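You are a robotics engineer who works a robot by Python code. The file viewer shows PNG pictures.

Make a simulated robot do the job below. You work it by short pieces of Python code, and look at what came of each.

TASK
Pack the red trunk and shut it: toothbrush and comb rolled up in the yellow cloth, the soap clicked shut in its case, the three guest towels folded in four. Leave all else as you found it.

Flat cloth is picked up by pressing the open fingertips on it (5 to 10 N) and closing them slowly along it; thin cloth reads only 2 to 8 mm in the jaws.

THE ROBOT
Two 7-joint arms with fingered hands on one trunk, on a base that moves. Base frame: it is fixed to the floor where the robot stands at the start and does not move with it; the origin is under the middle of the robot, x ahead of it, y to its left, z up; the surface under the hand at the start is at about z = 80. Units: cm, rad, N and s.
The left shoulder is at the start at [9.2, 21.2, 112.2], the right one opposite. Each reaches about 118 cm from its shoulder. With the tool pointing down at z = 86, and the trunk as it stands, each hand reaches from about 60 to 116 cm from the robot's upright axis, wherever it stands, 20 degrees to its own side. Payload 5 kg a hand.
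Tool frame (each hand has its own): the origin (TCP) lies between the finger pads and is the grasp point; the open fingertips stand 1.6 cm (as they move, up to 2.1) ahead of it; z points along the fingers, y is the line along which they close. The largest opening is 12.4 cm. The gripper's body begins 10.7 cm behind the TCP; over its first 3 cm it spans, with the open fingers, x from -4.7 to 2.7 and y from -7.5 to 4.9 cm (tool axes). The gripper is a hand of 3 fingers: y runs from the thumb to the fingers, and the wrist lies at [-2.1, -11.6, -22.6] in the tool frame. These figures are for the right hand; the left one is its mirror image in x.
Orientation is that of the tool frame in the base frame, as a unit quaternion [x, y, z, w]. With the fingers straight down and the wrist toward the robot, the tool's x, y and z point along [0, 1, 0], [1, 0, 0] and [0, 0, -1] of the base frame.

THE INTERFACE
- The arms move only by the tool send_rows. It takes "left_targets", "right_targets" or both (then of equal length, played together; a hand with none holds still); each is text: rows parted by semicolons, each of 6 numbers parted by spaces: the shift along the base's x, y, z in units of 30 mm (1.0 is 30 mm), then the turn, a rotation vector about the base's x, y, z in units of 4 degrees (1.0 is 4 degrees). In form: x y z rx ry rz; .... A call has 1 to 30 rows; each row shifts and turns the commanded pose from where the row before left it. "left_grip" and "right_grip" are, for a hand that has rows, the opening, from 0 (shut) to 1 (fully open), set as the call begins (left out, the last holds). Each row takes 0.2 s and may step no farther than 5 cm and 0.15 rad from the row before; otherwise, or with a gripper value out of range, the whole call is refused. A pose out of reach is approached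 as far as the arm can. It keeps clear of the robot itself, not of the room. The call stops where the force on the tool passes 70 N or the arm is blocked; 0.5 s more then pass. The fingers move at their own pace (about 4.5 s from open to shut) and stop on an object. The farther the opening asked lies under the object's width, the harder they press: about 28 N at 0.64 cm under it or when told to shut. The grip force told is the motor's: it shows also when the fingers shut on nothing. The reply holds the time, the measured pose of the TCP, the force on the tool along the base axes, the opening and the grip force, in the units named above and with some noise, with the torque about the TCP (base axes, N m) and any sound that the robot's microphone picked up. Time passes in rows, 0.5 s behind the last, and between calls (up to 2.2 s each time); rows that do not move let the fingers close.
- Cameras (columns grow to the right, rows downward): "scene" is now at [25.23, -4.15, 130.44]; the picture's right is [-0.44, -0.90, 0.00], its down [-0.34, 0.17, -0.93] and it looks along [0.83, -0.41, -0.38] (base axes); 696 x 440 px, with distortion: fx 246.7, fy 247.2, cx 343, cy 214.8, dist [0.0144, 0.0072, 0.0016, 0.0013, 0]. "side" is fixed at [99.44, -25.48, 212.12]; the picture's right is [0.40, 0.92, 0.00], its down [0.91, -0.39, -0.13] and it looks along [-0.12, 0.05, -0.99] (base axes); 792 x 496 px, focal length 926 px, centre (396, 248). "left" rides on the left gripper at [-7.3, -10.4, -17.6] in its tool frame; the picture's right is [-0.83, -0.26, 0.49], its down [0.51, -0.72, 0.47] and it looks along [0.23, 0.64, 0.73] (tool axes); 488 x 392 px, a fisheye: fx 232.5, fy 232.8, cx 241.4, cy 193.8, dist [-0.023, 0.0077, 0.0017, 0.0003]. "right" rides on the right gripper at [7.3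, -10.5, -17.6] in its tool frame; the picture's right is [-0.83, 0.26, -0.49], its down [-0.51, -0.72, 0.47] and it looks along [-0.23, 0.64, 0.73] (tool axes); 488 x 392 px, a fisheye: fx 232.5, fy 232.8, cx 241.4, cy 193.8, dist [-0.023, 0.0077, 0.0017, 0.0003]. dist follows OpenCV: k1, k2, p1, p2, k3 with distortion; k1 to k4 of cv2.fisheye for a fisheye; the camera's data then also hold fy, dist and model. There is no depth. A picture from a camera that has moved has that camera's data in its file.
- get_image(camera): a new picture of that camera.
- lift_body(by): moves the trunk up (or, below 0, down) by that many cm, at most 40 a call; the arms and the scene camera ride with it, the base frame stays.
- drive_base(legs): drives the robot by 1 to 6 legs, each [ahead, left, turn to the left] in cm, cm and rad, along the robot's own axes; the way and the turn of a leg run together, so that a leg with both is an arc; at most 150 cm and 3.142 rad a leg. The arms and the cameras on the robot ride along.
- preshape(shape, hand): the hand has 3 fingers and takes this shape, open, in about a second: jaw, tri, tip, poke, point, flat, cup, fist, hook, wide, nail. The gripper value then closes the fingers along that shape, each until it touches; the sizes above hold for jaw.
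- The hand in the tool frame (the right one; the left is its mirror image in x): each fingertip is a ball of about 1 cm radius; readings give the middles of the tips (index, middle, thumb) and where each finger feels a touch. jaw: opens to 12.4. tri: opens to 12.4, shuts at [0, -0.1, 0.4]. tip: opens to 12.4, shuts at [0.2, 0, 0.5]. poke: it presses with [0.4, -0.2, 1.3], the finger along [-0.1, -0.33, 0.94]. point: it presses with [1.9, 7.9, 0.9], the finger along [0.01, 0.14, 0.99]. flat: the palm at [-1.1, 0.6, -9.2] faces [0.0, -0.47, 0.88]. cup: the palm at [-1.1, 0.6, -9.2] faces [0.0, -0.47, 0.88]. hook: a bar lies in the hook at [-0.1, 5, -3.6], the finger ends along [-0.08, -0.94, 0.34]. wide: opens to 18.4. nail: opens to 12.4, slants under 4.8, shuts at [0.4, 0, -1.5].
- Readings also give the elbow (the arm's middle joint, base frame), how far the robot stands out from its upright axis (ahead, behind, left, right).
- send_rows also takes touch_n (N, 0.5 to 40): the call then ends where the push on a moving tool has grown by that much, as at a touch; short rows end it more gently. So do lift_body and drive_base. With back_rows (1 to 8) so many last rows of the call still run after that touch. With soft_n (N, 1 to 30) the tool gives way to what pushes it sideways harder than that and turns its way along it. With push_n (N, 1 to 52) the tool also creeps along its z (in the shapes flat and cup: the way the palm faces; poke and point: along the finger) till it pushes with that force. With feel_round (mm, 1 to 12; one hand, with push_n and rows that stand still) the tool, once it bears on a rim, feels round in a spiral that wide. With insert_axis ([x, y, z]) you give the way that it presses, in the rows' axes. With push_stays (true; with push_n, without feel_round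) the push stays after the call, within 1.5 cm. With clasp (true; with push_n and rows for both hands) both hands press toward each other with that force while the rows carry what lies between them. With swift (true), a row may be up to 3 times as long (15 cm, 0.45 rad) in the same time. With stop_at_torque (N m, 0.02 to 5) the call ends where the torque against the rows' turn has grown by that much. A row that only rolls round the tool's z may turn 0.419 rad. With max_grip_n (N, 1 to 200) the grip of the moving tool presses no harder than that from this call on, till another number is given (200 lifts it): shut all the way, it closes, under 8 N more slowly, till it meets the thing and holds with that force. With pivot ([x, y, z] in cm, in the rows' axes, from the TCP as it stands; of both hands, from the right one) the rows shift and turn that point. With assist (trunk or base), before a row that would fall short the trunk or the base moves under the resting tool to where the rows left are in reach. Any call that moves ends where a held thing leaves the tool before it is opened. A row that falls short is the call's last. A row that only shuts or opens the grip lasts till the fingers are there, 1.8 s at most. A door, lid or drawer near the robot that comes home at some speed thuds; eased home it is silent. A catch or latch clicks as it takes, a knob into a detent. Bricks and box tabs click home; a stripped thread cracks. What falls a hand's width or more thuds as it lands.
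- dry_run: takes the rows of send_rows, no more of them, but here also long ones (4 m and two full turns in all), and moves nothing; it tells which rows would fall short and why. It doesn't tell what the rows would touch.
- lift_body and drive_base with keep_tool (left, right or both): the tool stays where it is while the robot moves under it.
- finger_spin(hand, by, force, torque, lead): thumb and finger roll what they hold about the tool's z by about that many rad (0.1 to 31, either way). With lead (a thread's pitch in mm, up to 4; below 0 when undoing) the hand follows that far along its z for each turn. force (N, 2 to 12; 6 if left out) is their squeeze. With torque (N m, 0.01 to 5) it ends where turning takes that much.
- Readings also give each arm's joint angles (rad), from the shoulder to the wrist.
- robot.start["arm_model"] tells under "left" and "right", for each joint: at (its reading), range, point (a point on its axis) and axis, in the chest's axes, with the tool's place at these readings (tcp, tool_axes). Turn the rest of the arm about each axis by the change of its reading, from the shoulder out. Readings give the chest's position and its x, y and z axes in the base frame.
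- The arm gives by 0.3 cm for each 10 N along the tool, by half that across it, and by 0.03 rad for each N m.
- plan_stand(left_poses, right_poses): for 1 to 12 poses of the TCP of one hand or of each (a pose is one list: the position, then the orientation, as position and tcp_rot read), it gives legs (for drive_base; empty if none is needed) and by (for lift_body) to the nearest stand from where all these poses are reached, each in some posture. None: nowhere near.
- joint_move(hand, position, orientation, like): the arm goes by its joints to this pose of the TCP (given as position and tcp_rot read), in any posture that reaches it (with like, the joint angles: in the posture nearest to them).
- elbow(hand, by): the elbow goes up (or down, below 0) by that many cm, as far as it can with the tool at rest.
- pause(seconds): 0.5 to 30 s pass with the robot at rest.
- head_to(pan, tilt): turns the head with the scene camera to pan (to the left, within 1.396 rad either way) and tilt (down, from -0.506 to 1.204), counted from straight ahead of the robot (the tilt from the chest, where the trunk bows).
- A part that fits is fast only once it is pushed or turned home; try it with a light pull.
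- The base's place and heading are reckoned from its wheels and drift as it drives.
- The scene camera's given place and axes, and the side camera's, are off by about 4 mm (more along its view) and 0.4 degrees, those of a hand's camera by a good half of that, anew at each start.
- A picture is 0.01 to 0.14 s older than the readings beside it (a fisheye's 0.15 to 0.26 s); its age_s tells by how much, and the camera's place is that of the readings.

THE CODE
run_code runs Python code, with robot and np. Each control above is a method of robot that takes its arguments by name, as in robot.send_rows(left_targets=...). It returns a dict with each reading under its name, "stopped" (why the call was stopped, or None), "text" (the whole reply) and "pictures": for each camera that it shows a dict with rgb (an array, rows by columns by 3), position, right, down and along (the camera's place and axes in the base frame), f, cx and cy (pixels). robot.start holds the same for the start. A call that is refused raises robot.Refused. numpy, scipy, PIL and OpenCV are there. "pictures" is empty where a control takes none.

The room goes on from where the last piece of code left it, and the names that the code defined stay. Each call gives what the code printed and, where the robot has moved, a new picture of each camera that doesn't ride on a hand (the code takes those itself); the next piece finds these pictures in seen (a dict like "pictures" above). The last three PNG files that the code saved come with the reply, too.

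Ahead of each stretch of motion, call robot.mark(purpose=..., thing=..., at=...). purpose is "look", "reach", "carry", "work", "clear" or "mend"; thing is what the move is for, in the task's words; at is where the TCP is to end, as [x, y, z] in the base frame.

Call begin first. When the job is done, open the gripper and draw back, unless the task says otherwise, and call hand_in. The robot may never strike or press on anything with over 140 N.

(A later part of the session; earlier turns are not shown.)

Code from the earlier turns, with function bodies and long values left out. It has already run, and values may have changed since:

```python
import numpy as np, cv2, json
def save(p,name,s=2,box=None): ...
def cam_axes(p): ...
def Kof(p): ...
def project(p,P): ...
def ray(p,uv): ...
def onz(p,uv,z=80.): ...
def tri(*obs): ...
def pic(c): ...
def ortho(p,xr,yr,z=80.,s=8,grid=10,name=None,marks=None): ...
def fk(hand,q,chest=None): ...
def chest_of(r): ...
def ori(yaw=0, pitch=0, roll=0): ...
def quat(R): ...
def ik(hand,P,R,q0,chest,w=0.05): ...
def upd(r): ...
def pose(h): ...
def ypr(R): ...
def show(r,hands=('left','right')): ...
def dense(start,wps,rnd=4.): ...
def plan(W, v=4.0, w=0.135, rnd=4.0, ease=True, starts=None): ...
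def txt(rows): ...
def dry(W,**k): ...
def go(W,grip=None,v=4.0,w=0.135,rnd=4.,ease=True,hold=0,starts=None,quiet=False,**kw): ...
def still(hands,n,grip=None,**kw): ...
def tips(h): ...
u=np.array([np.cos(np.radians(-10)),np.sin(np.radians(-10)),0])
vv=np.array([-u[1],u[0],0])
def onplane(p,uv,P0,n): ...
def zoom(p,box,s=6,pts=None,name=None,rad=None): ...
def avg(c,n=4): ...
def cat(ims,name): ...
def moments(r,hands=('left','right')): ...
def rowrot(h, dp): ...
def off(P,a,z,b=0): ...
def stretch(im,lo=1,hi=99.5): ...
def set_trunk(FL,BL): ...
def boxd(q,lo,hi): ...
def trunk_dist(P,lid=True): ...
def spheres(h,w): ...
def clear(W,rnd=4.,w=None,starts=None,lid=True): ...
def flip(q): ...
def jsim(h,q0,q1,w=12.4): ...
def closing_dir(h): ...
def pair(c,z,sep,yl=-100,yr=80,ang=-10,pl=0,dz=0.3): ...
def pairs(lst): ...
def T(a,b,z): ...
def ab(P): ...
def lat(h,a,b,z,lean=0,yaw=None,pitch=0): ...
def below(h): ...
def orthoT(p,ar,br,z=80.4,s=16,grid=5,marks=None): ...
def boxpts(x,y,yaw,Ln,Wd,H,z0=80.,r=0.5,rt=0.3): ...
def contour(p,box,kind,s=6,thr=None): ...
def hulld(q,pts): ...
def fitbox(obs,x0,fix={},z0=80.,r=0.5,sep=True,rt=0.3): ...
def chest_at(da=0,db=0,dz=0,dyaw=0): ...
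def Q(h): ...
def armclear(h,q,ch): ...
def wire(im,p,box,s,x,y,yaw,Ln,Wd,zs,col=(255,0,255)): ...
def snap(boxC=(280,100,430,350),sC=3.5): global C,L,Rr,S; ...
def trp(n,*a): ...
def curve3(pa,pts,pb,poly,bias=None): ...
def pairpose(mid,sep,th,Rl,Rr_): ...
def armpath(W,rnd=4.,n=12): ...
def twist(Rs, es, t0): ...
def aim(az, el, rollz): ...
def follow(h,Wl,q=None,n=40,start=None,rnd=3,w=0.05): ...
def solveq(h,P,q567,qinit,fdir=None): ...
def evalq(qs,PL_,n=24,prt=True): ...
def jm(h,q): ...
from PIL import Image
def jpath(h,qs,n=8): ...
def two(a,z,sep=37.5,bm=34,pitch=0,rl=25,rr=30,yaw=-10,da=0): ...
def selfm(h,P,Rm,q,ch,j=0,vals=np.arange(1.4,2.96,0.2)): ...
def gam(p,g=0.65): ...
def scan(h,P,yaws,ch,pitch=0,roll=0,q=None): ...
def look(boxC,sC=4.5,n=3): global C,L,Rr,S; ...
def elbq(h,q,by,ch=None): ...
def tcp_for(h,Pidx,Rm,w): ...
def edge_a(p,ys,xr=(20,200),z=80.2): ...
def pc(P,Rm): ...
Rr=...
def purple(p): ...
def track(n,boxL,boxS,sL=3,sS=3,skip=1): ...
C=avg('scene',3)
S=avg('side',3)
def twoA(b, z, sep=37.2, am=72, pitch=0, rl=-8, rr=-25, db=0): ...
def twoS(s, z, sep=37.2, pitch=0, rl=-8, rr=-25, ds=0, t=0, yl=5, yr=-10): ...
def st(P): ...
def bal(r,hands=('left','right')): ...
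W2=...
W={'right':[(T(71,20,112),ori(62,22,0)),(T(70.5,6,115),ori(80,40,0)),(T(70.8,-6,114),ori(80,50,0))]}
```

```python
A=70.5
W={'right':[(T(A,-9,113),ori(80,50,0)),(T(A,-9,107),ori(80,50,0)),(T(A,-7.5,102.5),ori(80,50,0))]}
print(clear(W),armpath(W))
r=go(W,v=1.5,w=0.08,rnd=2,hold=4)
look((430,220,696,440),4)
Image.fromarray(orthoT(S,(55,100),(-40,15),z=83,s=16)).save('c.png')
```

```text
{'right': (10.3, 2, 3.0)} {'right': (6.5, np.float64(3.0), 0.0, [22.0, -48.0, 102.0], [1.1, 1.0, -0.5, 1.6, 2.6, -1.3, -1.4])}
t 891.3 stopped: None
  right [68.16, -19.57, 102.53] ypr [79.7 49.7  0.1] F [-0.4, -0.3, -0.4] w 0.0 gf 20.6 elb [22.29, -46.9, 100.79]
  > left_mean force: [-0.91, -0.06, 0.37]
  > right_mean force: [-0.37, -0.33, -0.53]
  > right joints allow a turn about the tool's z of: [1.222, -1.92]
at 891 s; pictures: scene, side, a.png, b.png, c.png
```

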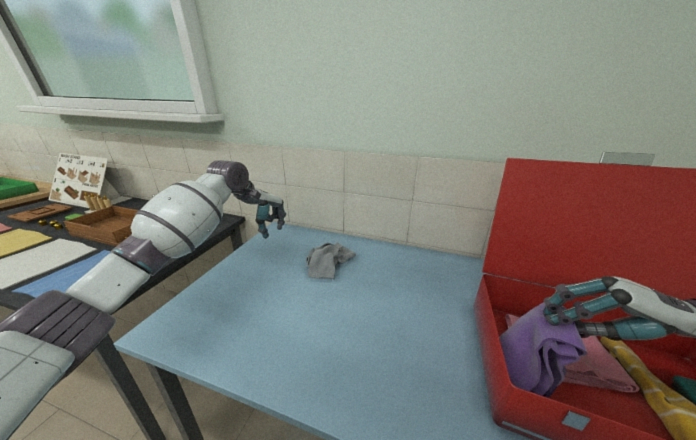

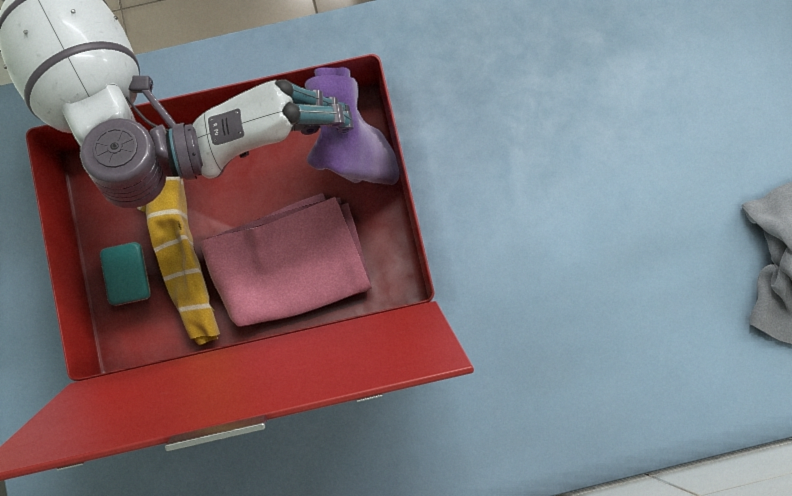

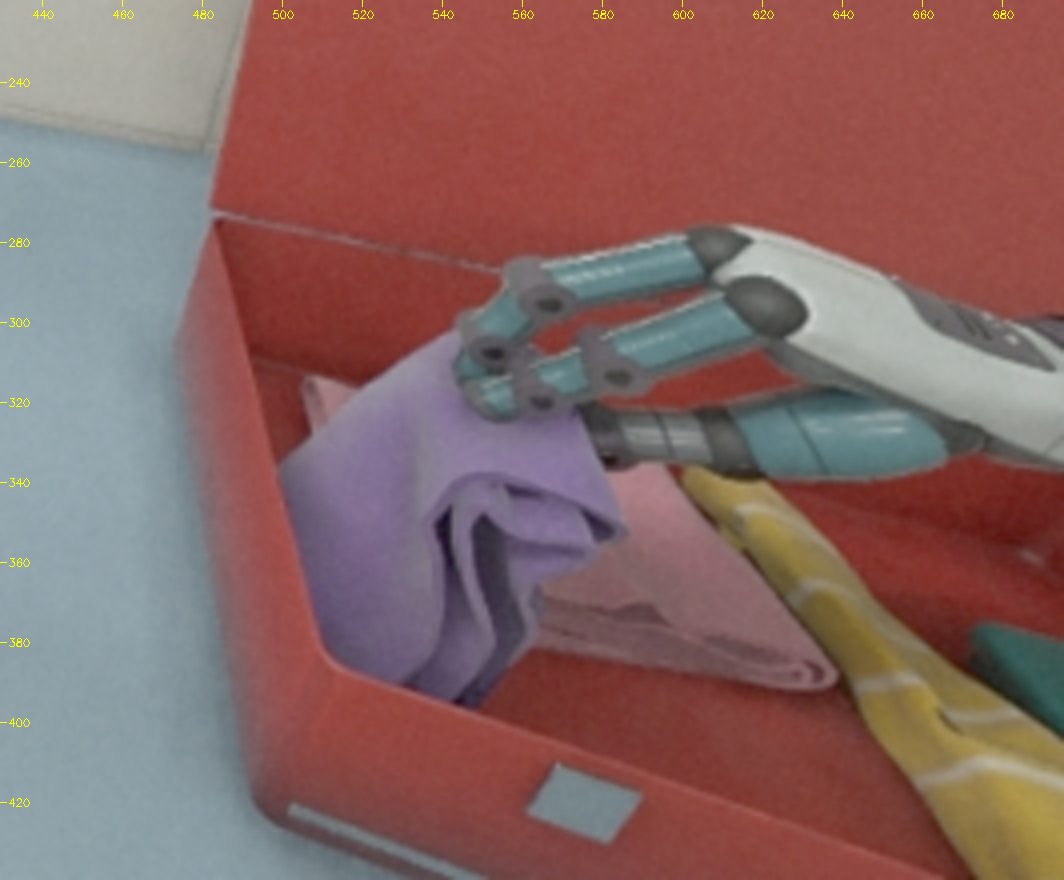

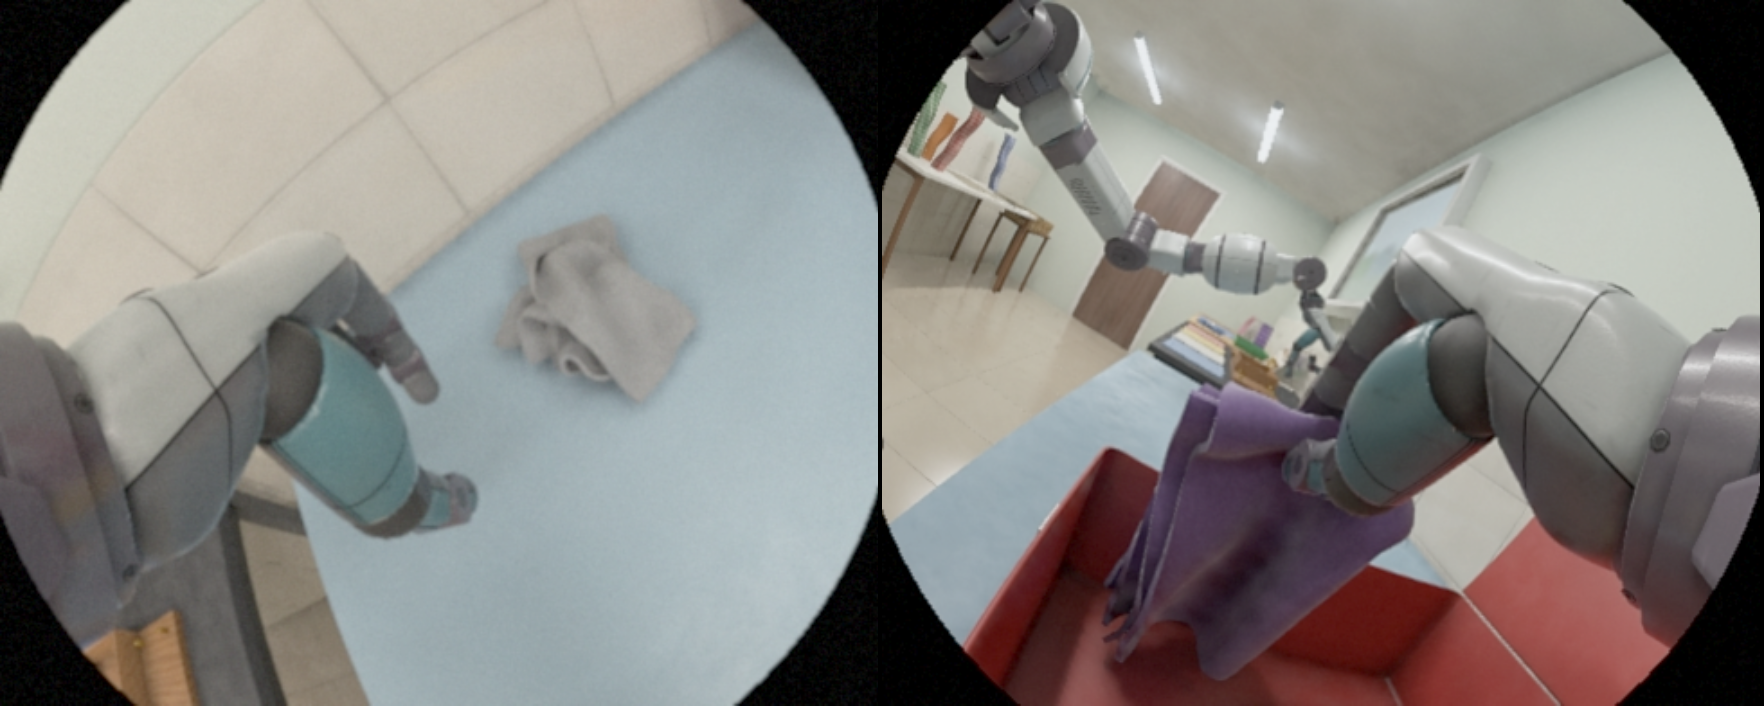

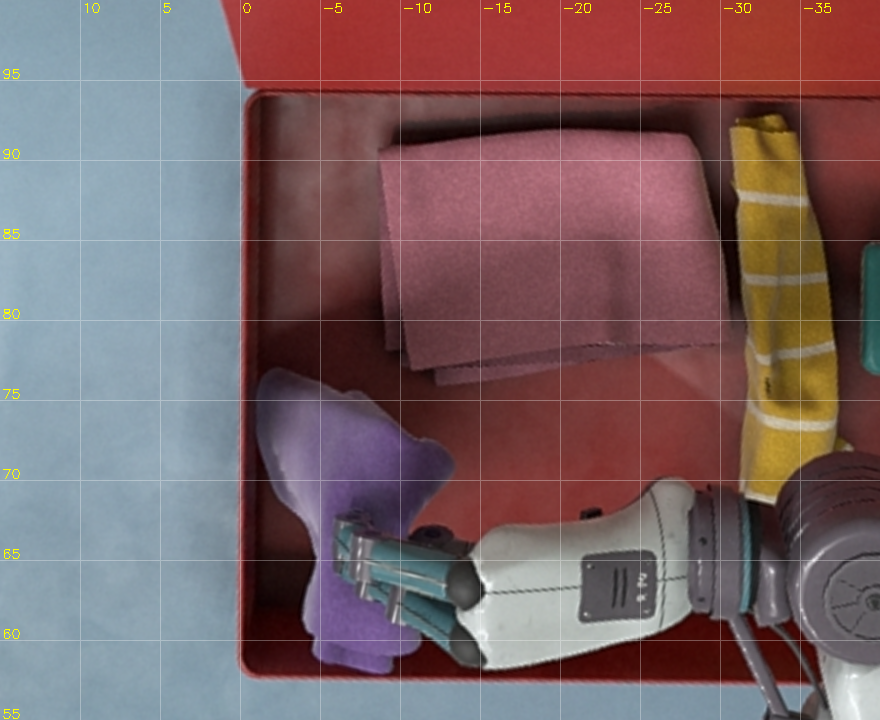

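```python
W={'right':[(T(A,-8.3,99.6),ori(80,50,0)),(T(A,-11,97.2),ori(80,45,0)),(T(A,-15.3,94),ori(80,37,0)),(T(A,-20.8,89.8),ori(80,25,0)),(T(A,-25.6,85.5),ori(80,12,0))]}
print(clear(W),armpath(W))
r=go(W,v=1.5,w=0.08,rnd=2,hold=2)
look((430,220,696,440),4)
Image.fromarray(orthoT(S,(55,100),(-40,15),z=82,s=16)).save('c.png')
```

```text
{'right': (5.7, 9, 5.0)} {'right': (4.0, np.float64(1.1), 0.0, [20.0, -50.0, 106.0], [1.2, 1.1, -0.7, 1.4, 2.0, -1.5, -1.5])}
t 896.0 stopped: None
  right [64.91, -37.49, 85.55] ypr [80.3 12.1  0.1] F [-0.4, 0.4, 0.0] w 0.0 gf 20.5 elb [20.22, -49.78, 105.79]
  > left_mean force: [-0.87, -0.11, 0.38]
  > right_mean force: [-0.43, 0.42, -0.2]
  > right joints allow a turn about the tool's z of: [4.014, -1.745]
at 896 s; pictures: scene, side, a.png, b.png, c.png
```

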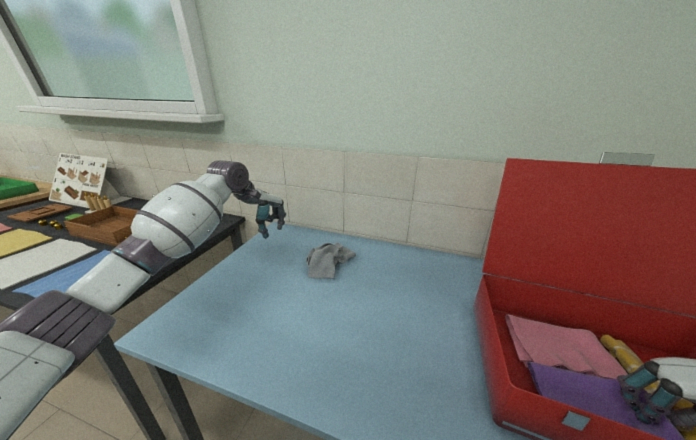

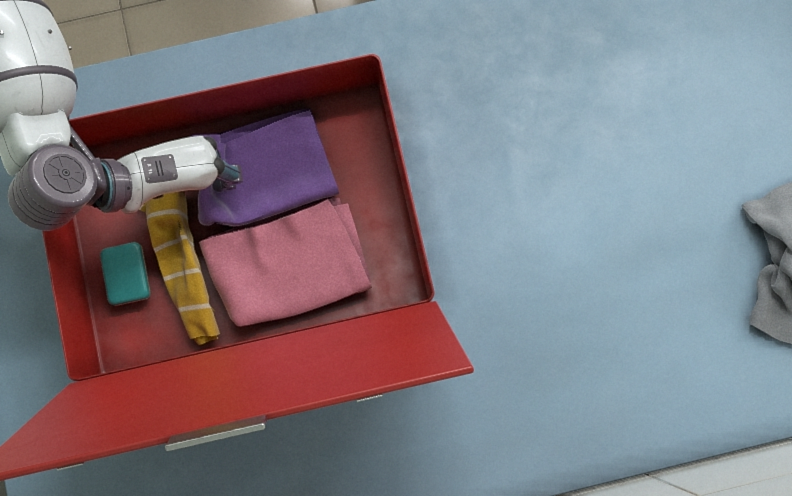

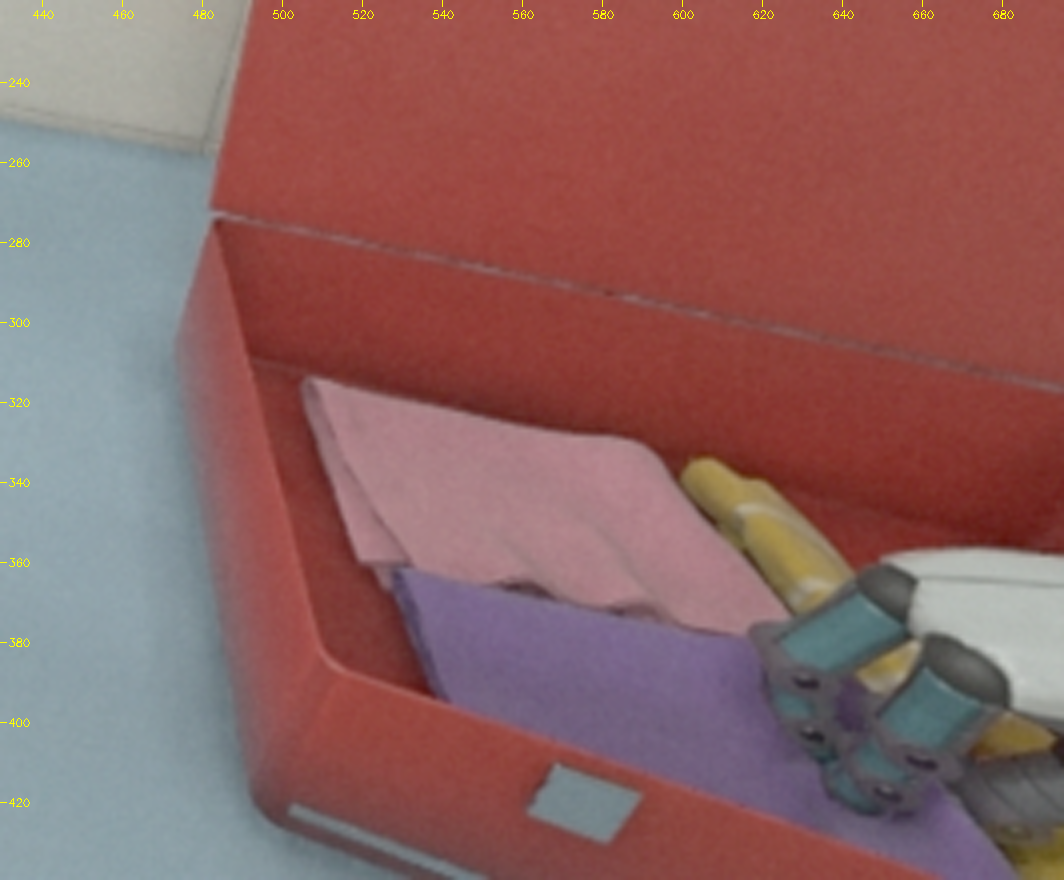

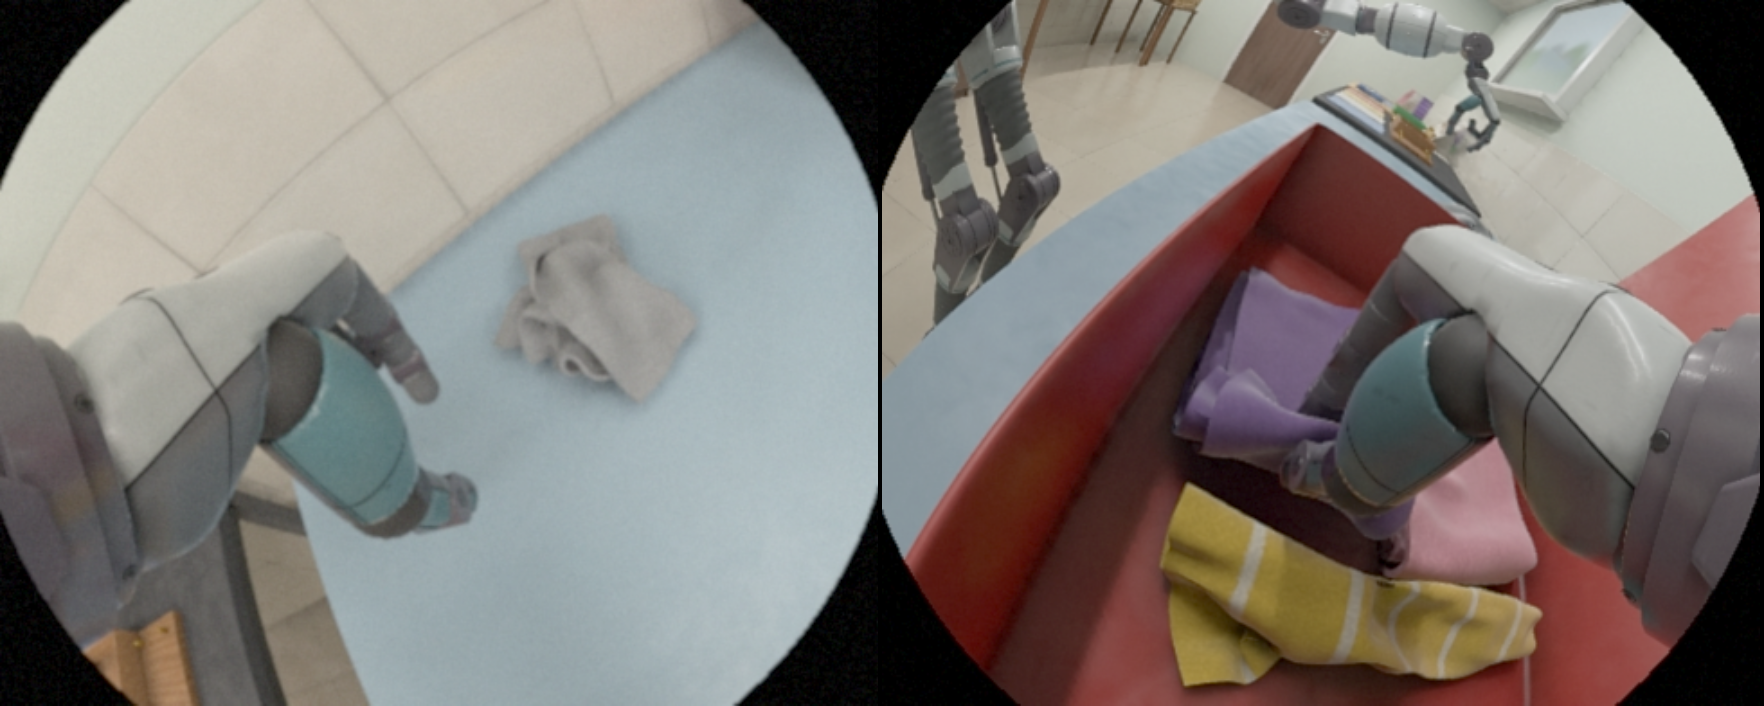

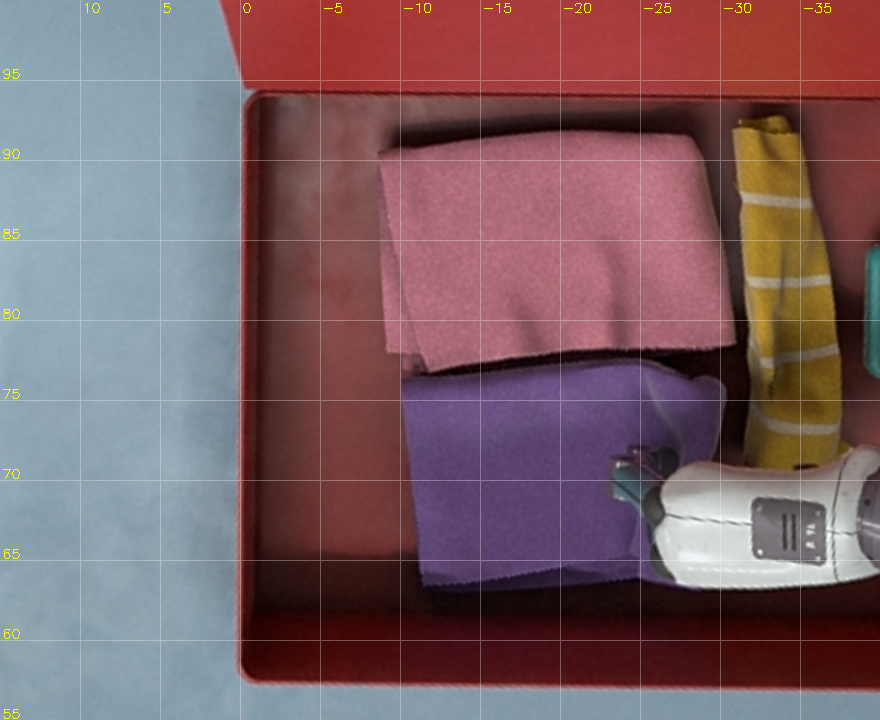

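```python
robot.mark(purpose='clear',thing='purple guest towel',at=T(76,0,110).round(1).tolist())
r=go({'right':[(T(A,-25.6,84.8),ori(80,10,0))]},grip={'right':4.5},v=1,hold=7)
r=go({'right':[(T(A,-25.6,92),ori(80,10,0)),(T(72,-20,104),ori(72,12,0))]},v=2.6,w=0.1)
look((430,220,696,440),4)
Image.fromarray(orthoT(S,(55,100),(-48,5),z=82,s=18)).save('c.png')
```

```text
t 897.7 stopped: None
  right [65.01, -37.46, 84.72] ypr [79.7 10.1  0.1] F [-0.6, 0.3, -0.2] w 4.55 gf 0.1 elb [20.22, -49.78, 105.79]
  > left_mean force: [-0.8, -0.18, 0.34]
  > right_mean force: [-0.46, 0.29, -0.16]
  > right joints allow a turn about the tool's z of: [4.014, -1.745]
t 900.1 stopped: None
  right [67.46, -32.18, 103.98] ypr [72.3 11.7 -0. ] F [-0.7, 0.3, -0.1] w 4.52 gf 0.1 elb [22.39, -50.9, 110.8]
  > right joints allow a turn about the tool's z of: [3.84, -2.094]
at 900 s; pictures: scene, side, a.png, b.png, c.png
```

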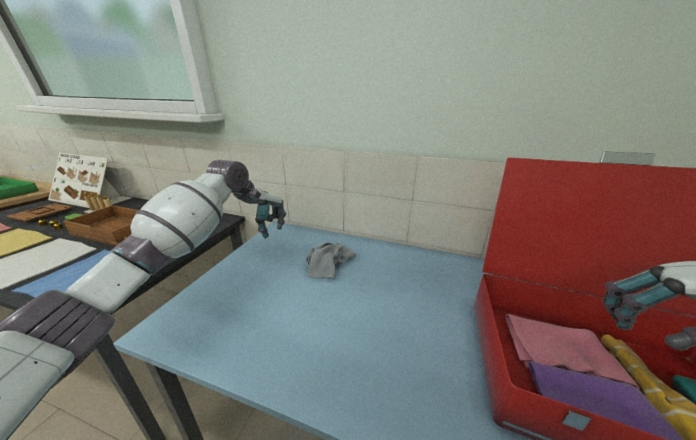

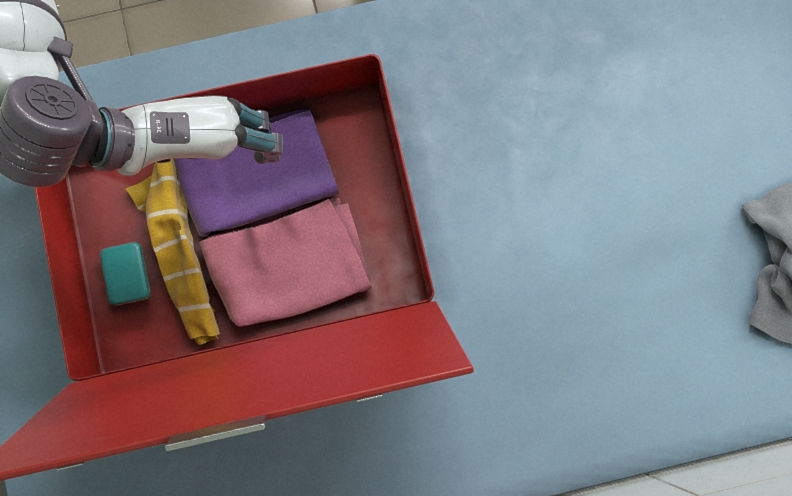

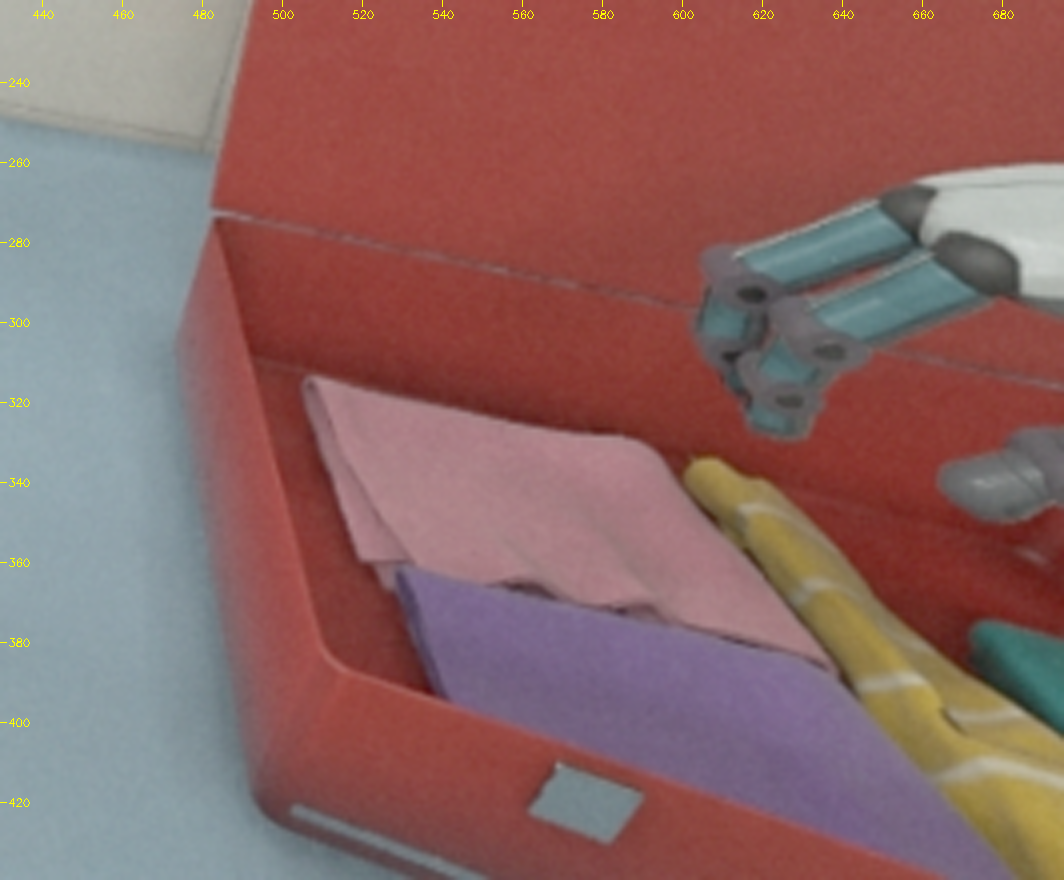

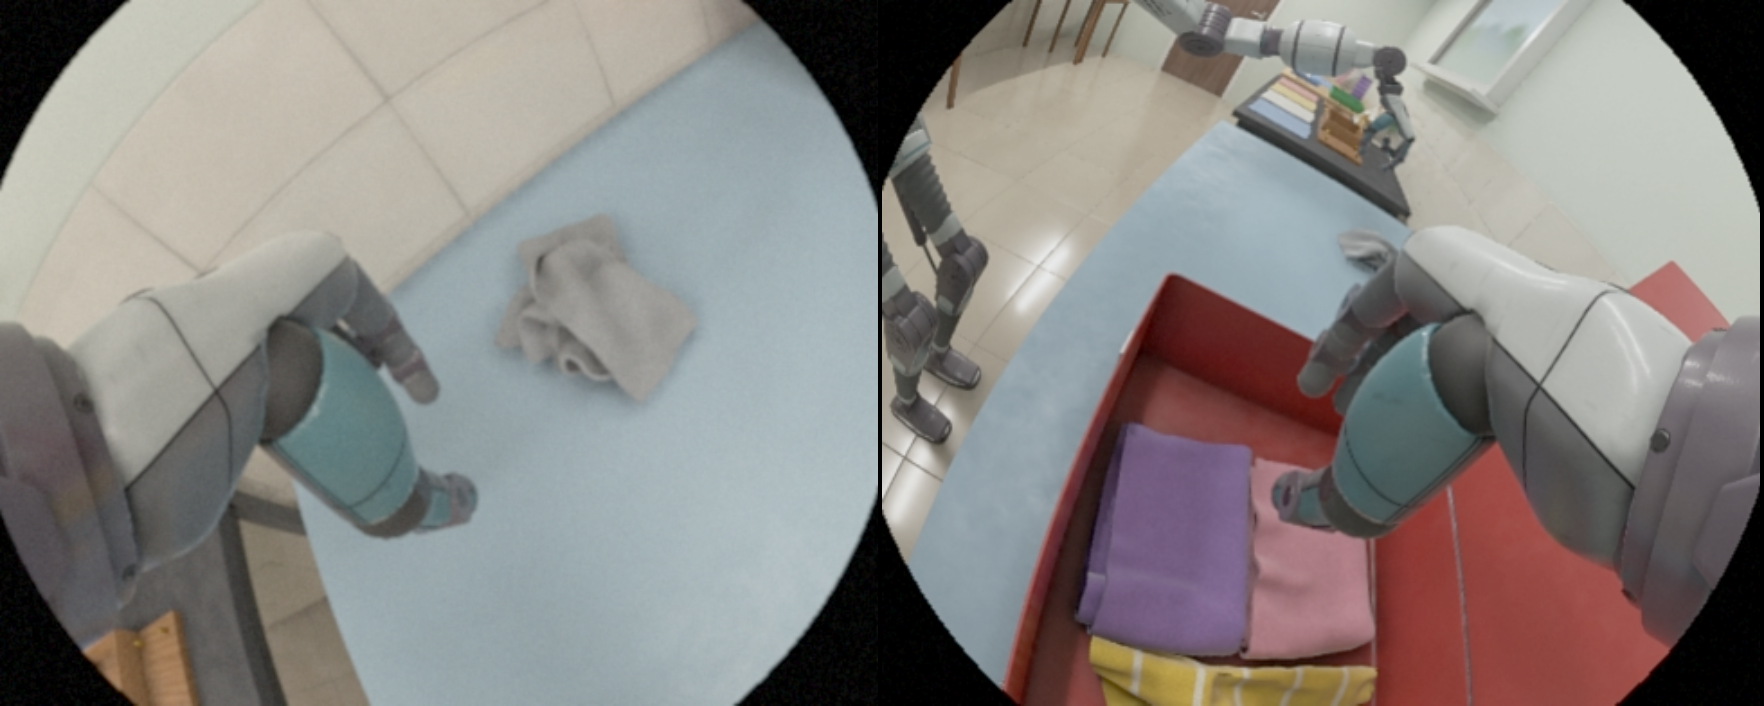

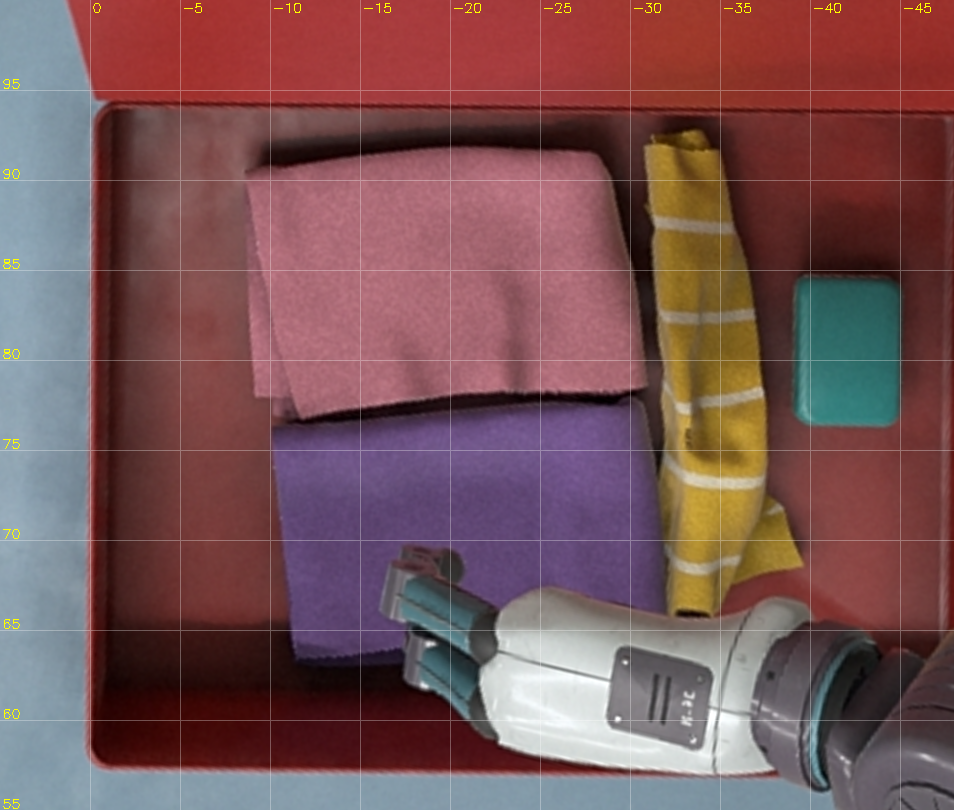

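```python
S=avg('side',8); Rr=avg('right',6); L=avg('left',8); C=avg('scene',8)
cat([zoom(gam(S),(120,150,240,350),5),zoom(gam(Rr),(90,220,300,392),5)],'a.png')
cat([zoom(gam(L),(265,105,400,235),7),zoom(gam(C),(295,230,365,290),13)],'b.png')
Image.fromarray(orthoT(gam(L),(82,118),(38,72),z=81,s=24)).save('c.png')
```

```text
at 900 s; pictures: a.png, b.png, c.png
```

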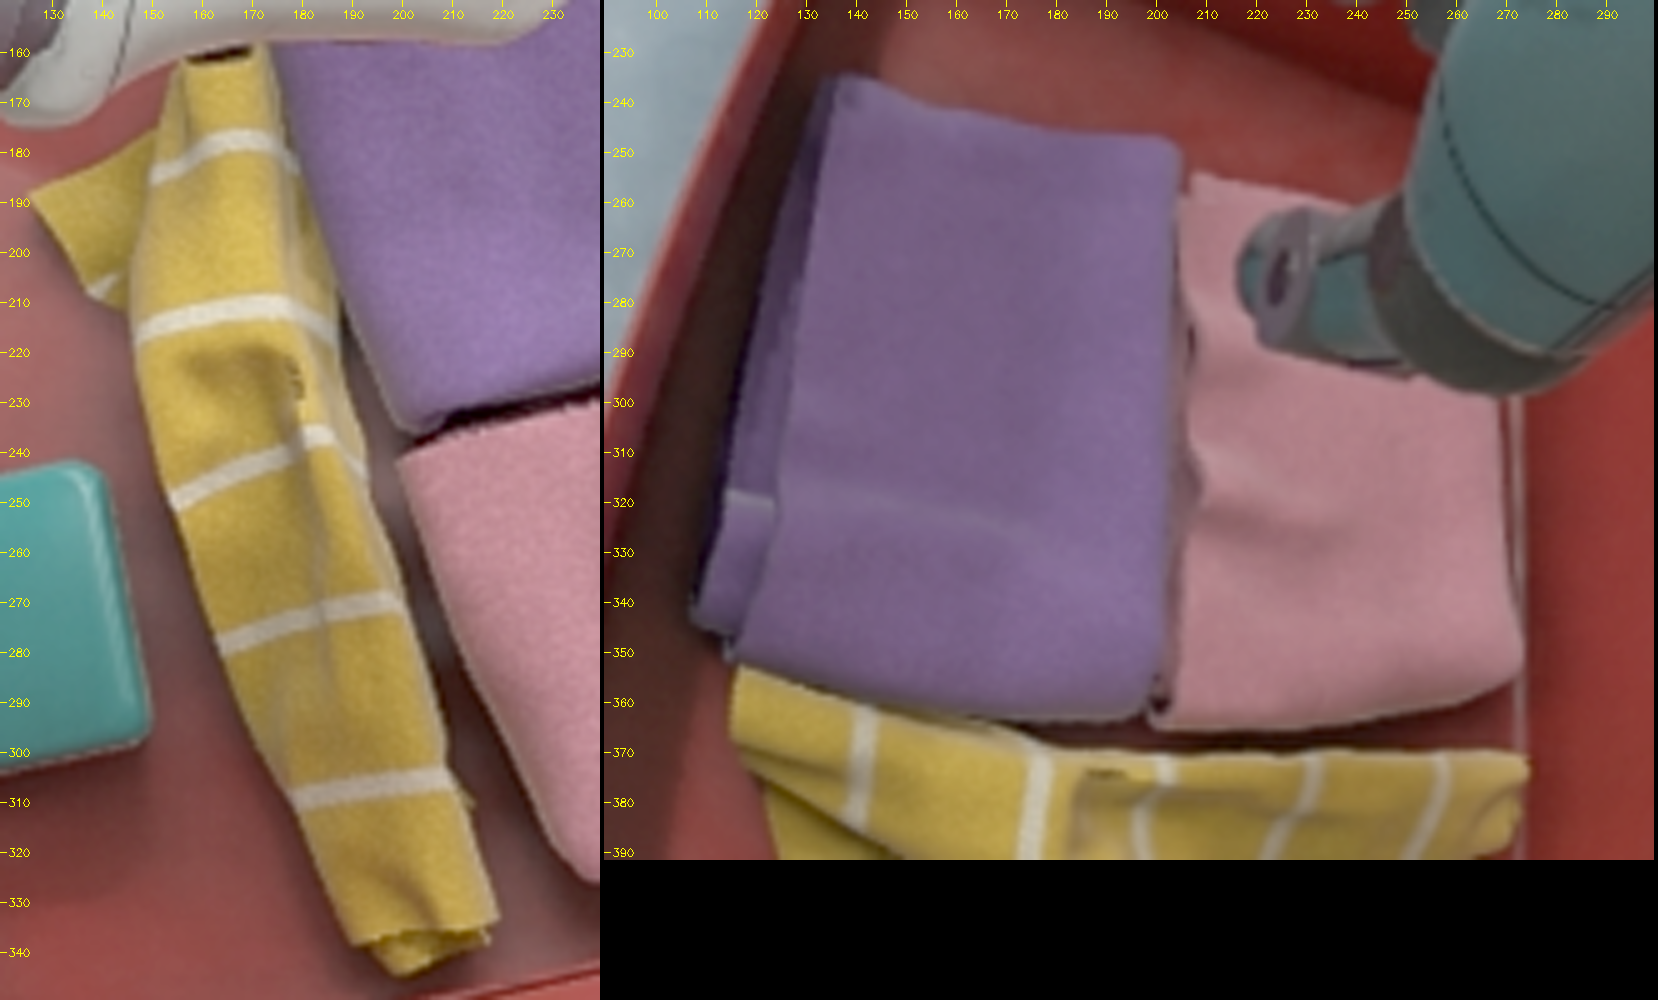

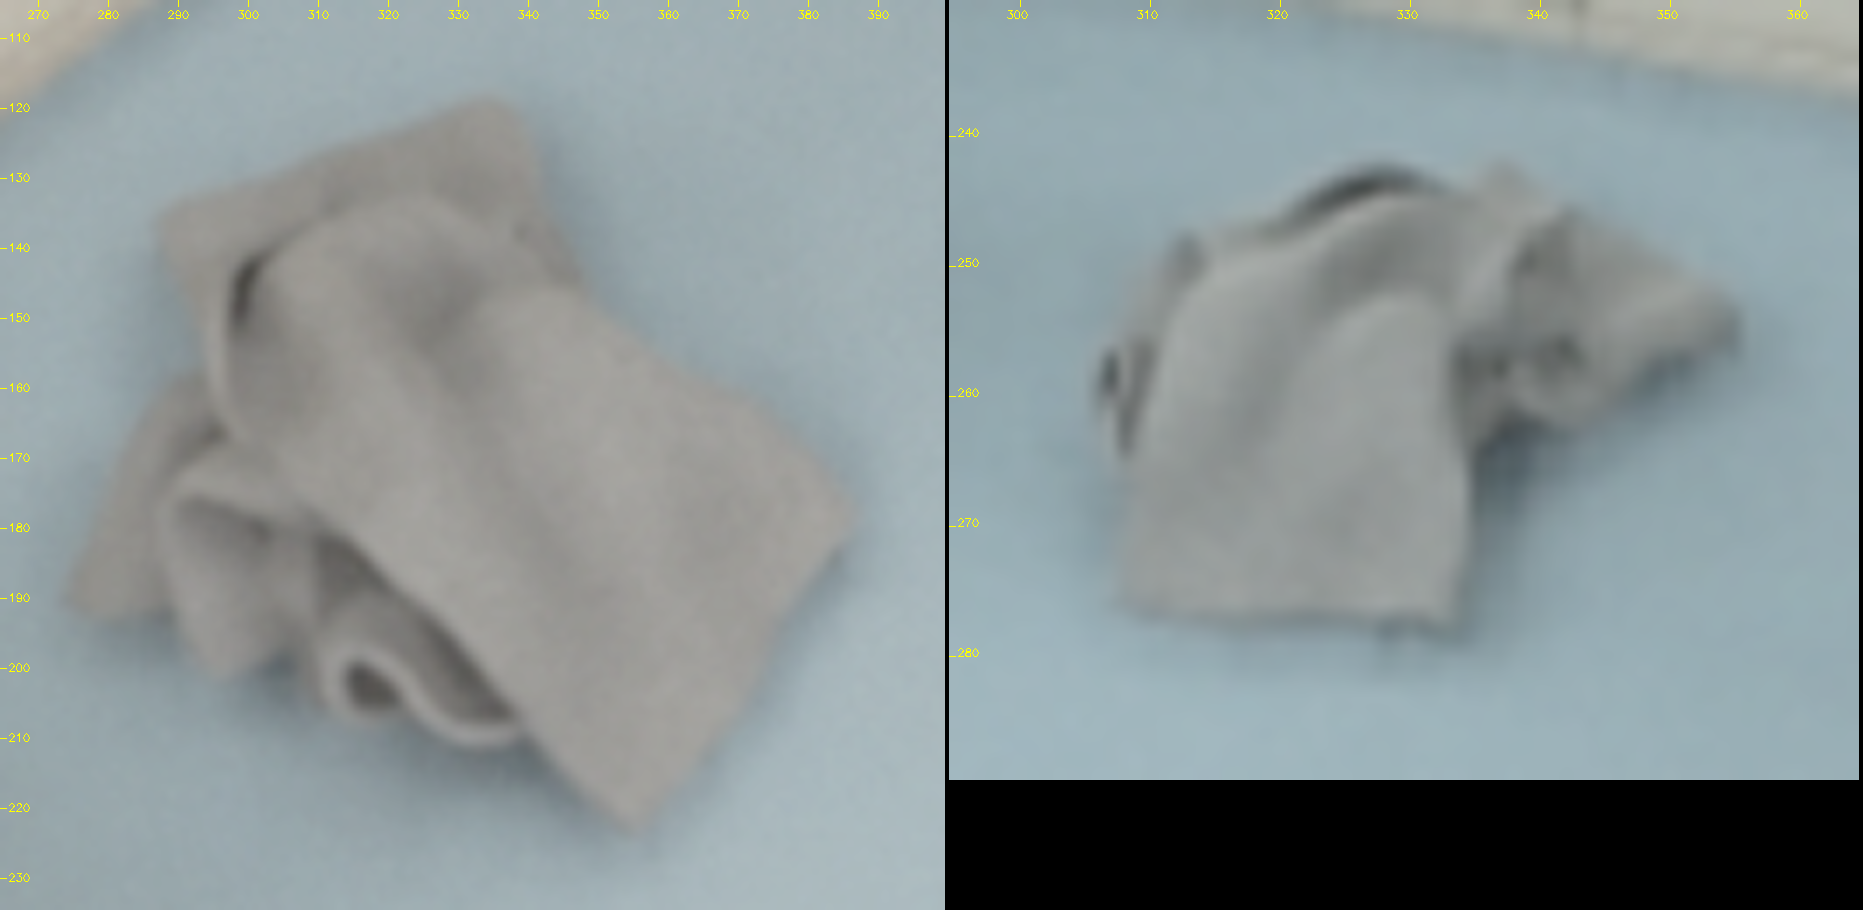

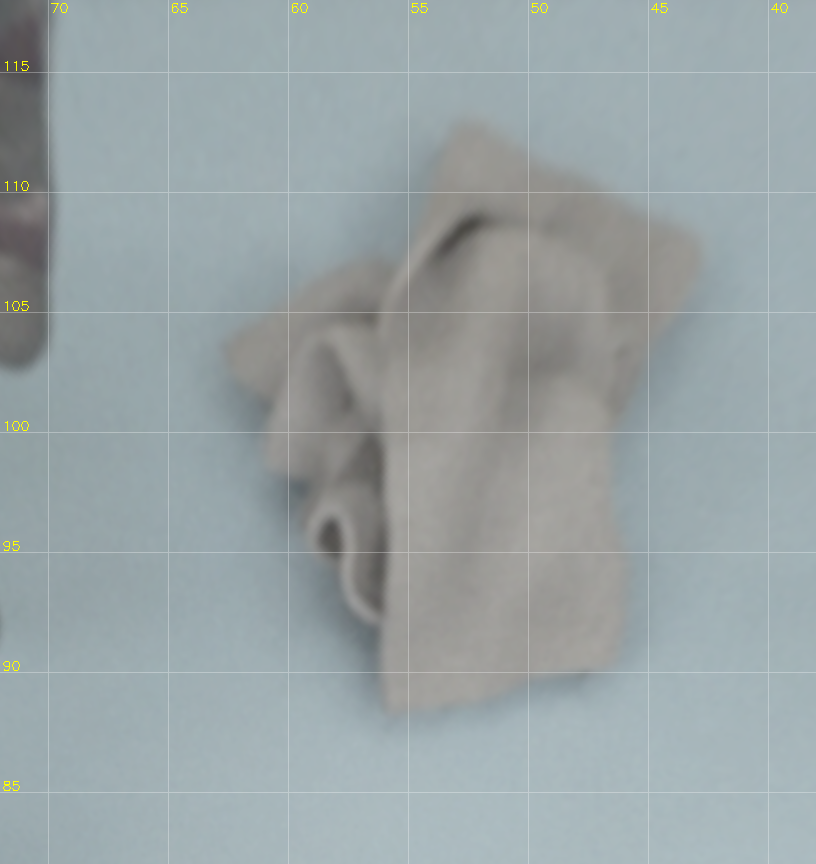

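```python
trp('corner',(L,(355,223.5)),(C,(307.3,276.3)))
trp('fold vertex',(L,(387,178)),(C,(333.5,278)))
trp('loop',(L,(317,202)),(C,(307,258.5)))
trp('edge/heap',(L,(338,209)),(C,(308.3,265.5)))
trp('far arch',(L,(299,146)),(C,(327,243.5)))
trp('far right',(L,(336,119)),(C,(355,253)))
for uv in ((355,223.5),(348,217),(338,208),(328,194),(312,180),(366,210),(376,194)): print(uv,ab(onz(L,uv,80.5).ravel()),ab(onz(L,uv,82.5).ravel()))
print(L['position'],ab(L['position']),ab(C['position']),C['position'][2])
zoom(gam(S),(730,160,792,360),5,name='a.png')
```

```text
corner [88.2 56. ] 80.9 [0.14 0.14]
fold vertex [90.3 46.5] 81.1 [0. 0.]
loop [93.7 58.7] 84.5 [0.08 0.08]
edge/heap [91.  56.9] 83.6 [0.04 0.04]
far arch [103.4  54.4] 86.3 [0.02 0.02]
far right [106.8  43.3] 81.9 [0.06 0.06]
(355, 223.5) [88.5 55.8] [87.8 56.2]
(348, 217) [90.2 55.9] [89.4 56.3]
(338, 208) [92.6 56.1] [91.6 56.5]
(328, 194) [95.8 55.7] [94.7 56.1]
(312, 180) [100.2  56. ] [98.9 56.4]
(366, 210) [89. 53.] [88.3 53.5]
(376, 194) [89.8 49.8] [89.1 50.5]
[ 86.16  48.42 115.6 ] [76.4 62.6] [24.  19.5] 141.1
at 900 s; pictures: a.png
```

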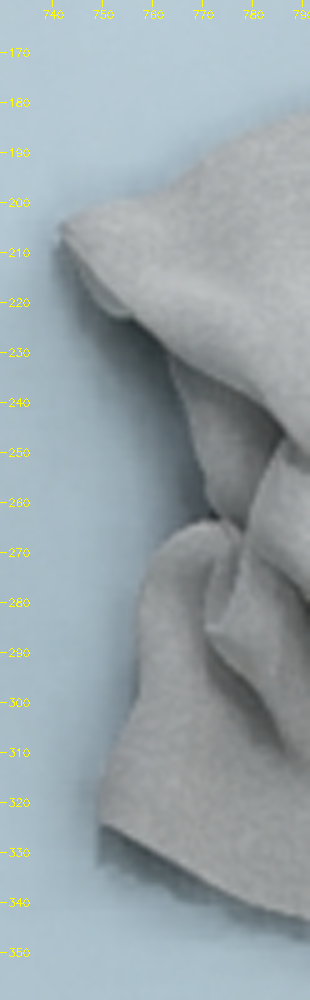

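```python
p,Rm=pose('left'); print(((tips('left')-p)@Rm).round(2))
def thumb_for(h,P,Rm,w): return (P-Rm@np.array([0,-(w/2+0.98),0.33]),Rm)
R1=ori(-28,32,0); R2=ori(-50,25,0)
Wl=[thumb_for('left',T(89.5,56,91),R1,8),thumb_for('left',T(91.2,52.7,87),R1,8),thumb_for('left',T(91.2,52.7,81.4),R1,8),thumb_for('left',T(72,48,81.4),R1,8),thumb_for('left',T(49,28,81.4),R2,8)]
W={'left':Wl}; dry(W,rnd=1); print(armpath(W),clear(W,w=8))
print(follow('left',Wl,n=8).round(1))
Wr={'right':[(T(70,2,108),ori(55,15,0)),(T(56,14,98),ori(42,25,0))]}
dry(Wr); print(armpath(Wr),clear(Wr,w=12))
```

```text
[[-0.19  3.22  0.5 ]
 [ 1.27 -0.53 -5.66]
 [ 0.   -3.41  0.38]]
22 rows: every row is in reach
left fingertips at the last pose, as now bent (base frame): [[57.9, 13.2, 84.8], [55.0, 18.8, 88.8], [54.0, 18.0, 82.0]]
{'left': (6.5, np.float64(3.3), 0.0, [18.0, 65.0, 85.0], [0.4, 0.7, -0.4, 2.4, 0.6, -0.9, 0.1])} {'left': (1.2, 9, 4.0)}
[[  0.    1.4   0.8  -0.5   1.3   1.   -1.3  -0.1   0.   47.4  65.5 105.6]
 [  0.7   1.2   0.8  -0.4   1.5   1.   -0.9  -0.1   0.   43.6  64.2  98. ]
 [  1.4   1.1   0.7  -0.4   1.5   1.   -0.7  -0.2   0.   42.8  61.4  94.2]
 [  2.1   1.1   0.7  -0.4   1.4   1.   -0.6  -0.2   0.   42.9  59.8  93. ]
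 [  2.8   1.1   0.6  -0.4   1.4   1.   -0.6  -0.2   0.   42.1  59.3  91.9]
 [  3.6   0.8   0.7  -0.3   1.7   0.8  -0.6  -0.1   0.   33.2  62.4  87.9]
 [  4.3   0.5   0.7  -0.2   2.1   0.7  -0.7   0.1   0.   23.   65.   86. ]
 [  5.    0.4   0.7  -0.3   2.4   0.6  -0.9   0.1   0.   17.8  64.4  84.6]]
13 rows: every row is in reach
right fingertips at the last pose, as now bent (base frame): [[59.4, 6.7, 98.9], [61.0, 5.0, 99.0], [55.5, 2.2, 96.3]]
{'right': (18.5, np.float64(1.9), 0.0, [22.0, -47.0, 100.0], [1.1, 1.0, -0.7, 2.5, 0.8, -0.9, 0.4])} {'right': (6.6, 2, 1.56)}
at 900 s; pictures: scene, side
```

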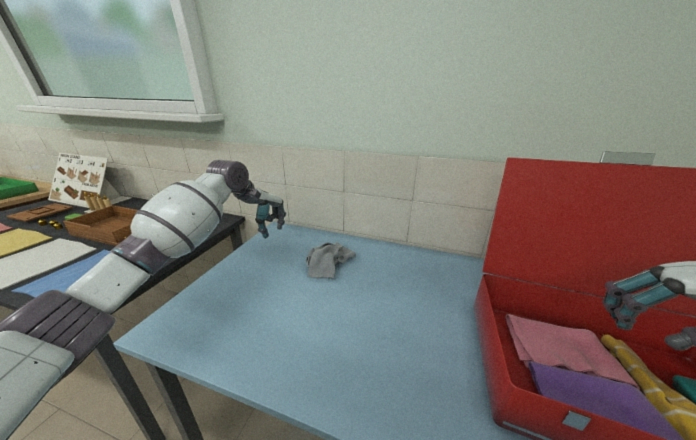

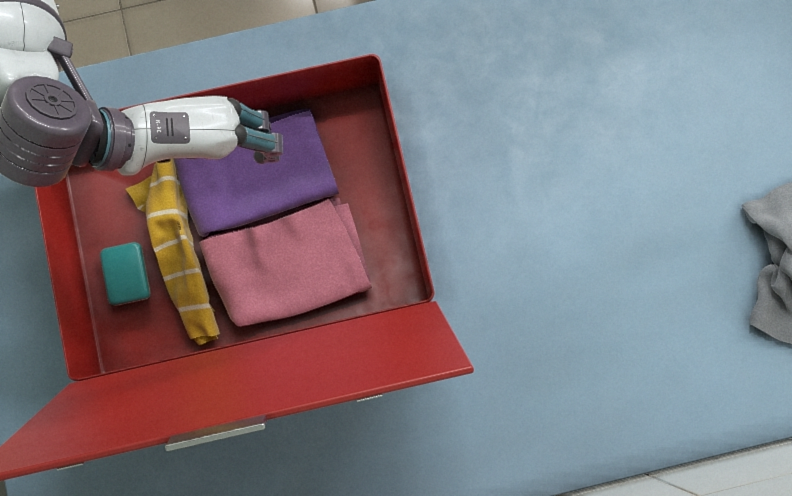

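```python
robot.mark(purpose='reach',thing='grey guest towel',at=thumb_for('left',T(91.2,52.7,81.4),R1,7)[0].round(1).tolist())
show(robot.preshape(shape='tip',hand='right'),('right',))
R1=ori(-28,28,0)
W={'left':[thumb_for('left',T(86,59,92),ori(-25,18,0),7),thumb_for('left',T(88.5,54,87),R1,7)],'right':[(T(68,-2,107),ori(58,15,0)),(T(56,12,99),ori(42,22,0))]}
print(armpath(W),clear(W,w=8))
r=go(W,v=3.5,grip={'left':7,'right':3.4},hold=1)
look((280,215,380,300),9,n=5)
zoom(gam(L),(200,130,400,330),5,name='c.png')
```

```text
t 901.0 stopped: None
  right [67.44, -32.22, 103.97] ypr [72.3 11.9 -0.1] F [-0.4, 0.3, -0.3] w 11.74 gf 0.1 elb [22.3, -50.91, 110.79]
{'left': (10.9, np.float64(2.0), 0.0, [42.0, 62.0, 94.0], [1.1, 0.7, -0.4, 1.5, 1.0, -0.7, -0.1]), 'right': (18.9, np.float64(0.0), 0.0, [22.0, -48.0, 102.0], [1.1, 1.0, -0.7, 2.5, 0.9, -0.9, 0.4])} {'left': (6.8, 9, 2.0), 'right': (7.0, 2, 1.6)}
t 904.3 stopped: None
  left [99.91, 36.03, 89.42] ypr [-28.   28.   -0.2] F [-0.7, 0.2, 0.5] w 6.87 gf 0.1 elb [41.8, 62.31, 94.21]
  right [57.22, 2.1, 99.08] ypr [42.  22.2  0. ] F [-0.6, 1.0, 0.1] w 3.28 gf 0.0 elb [21.69, -48.29, 103.08]
  > left joints allow a turn about the tool's z of: [2.967, -4.014]
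  > right joints allow a turn about the tool's z of: [0.175, -3.84]
at 904 s; pictures: scene, side, a.png, b.png, c.png
```

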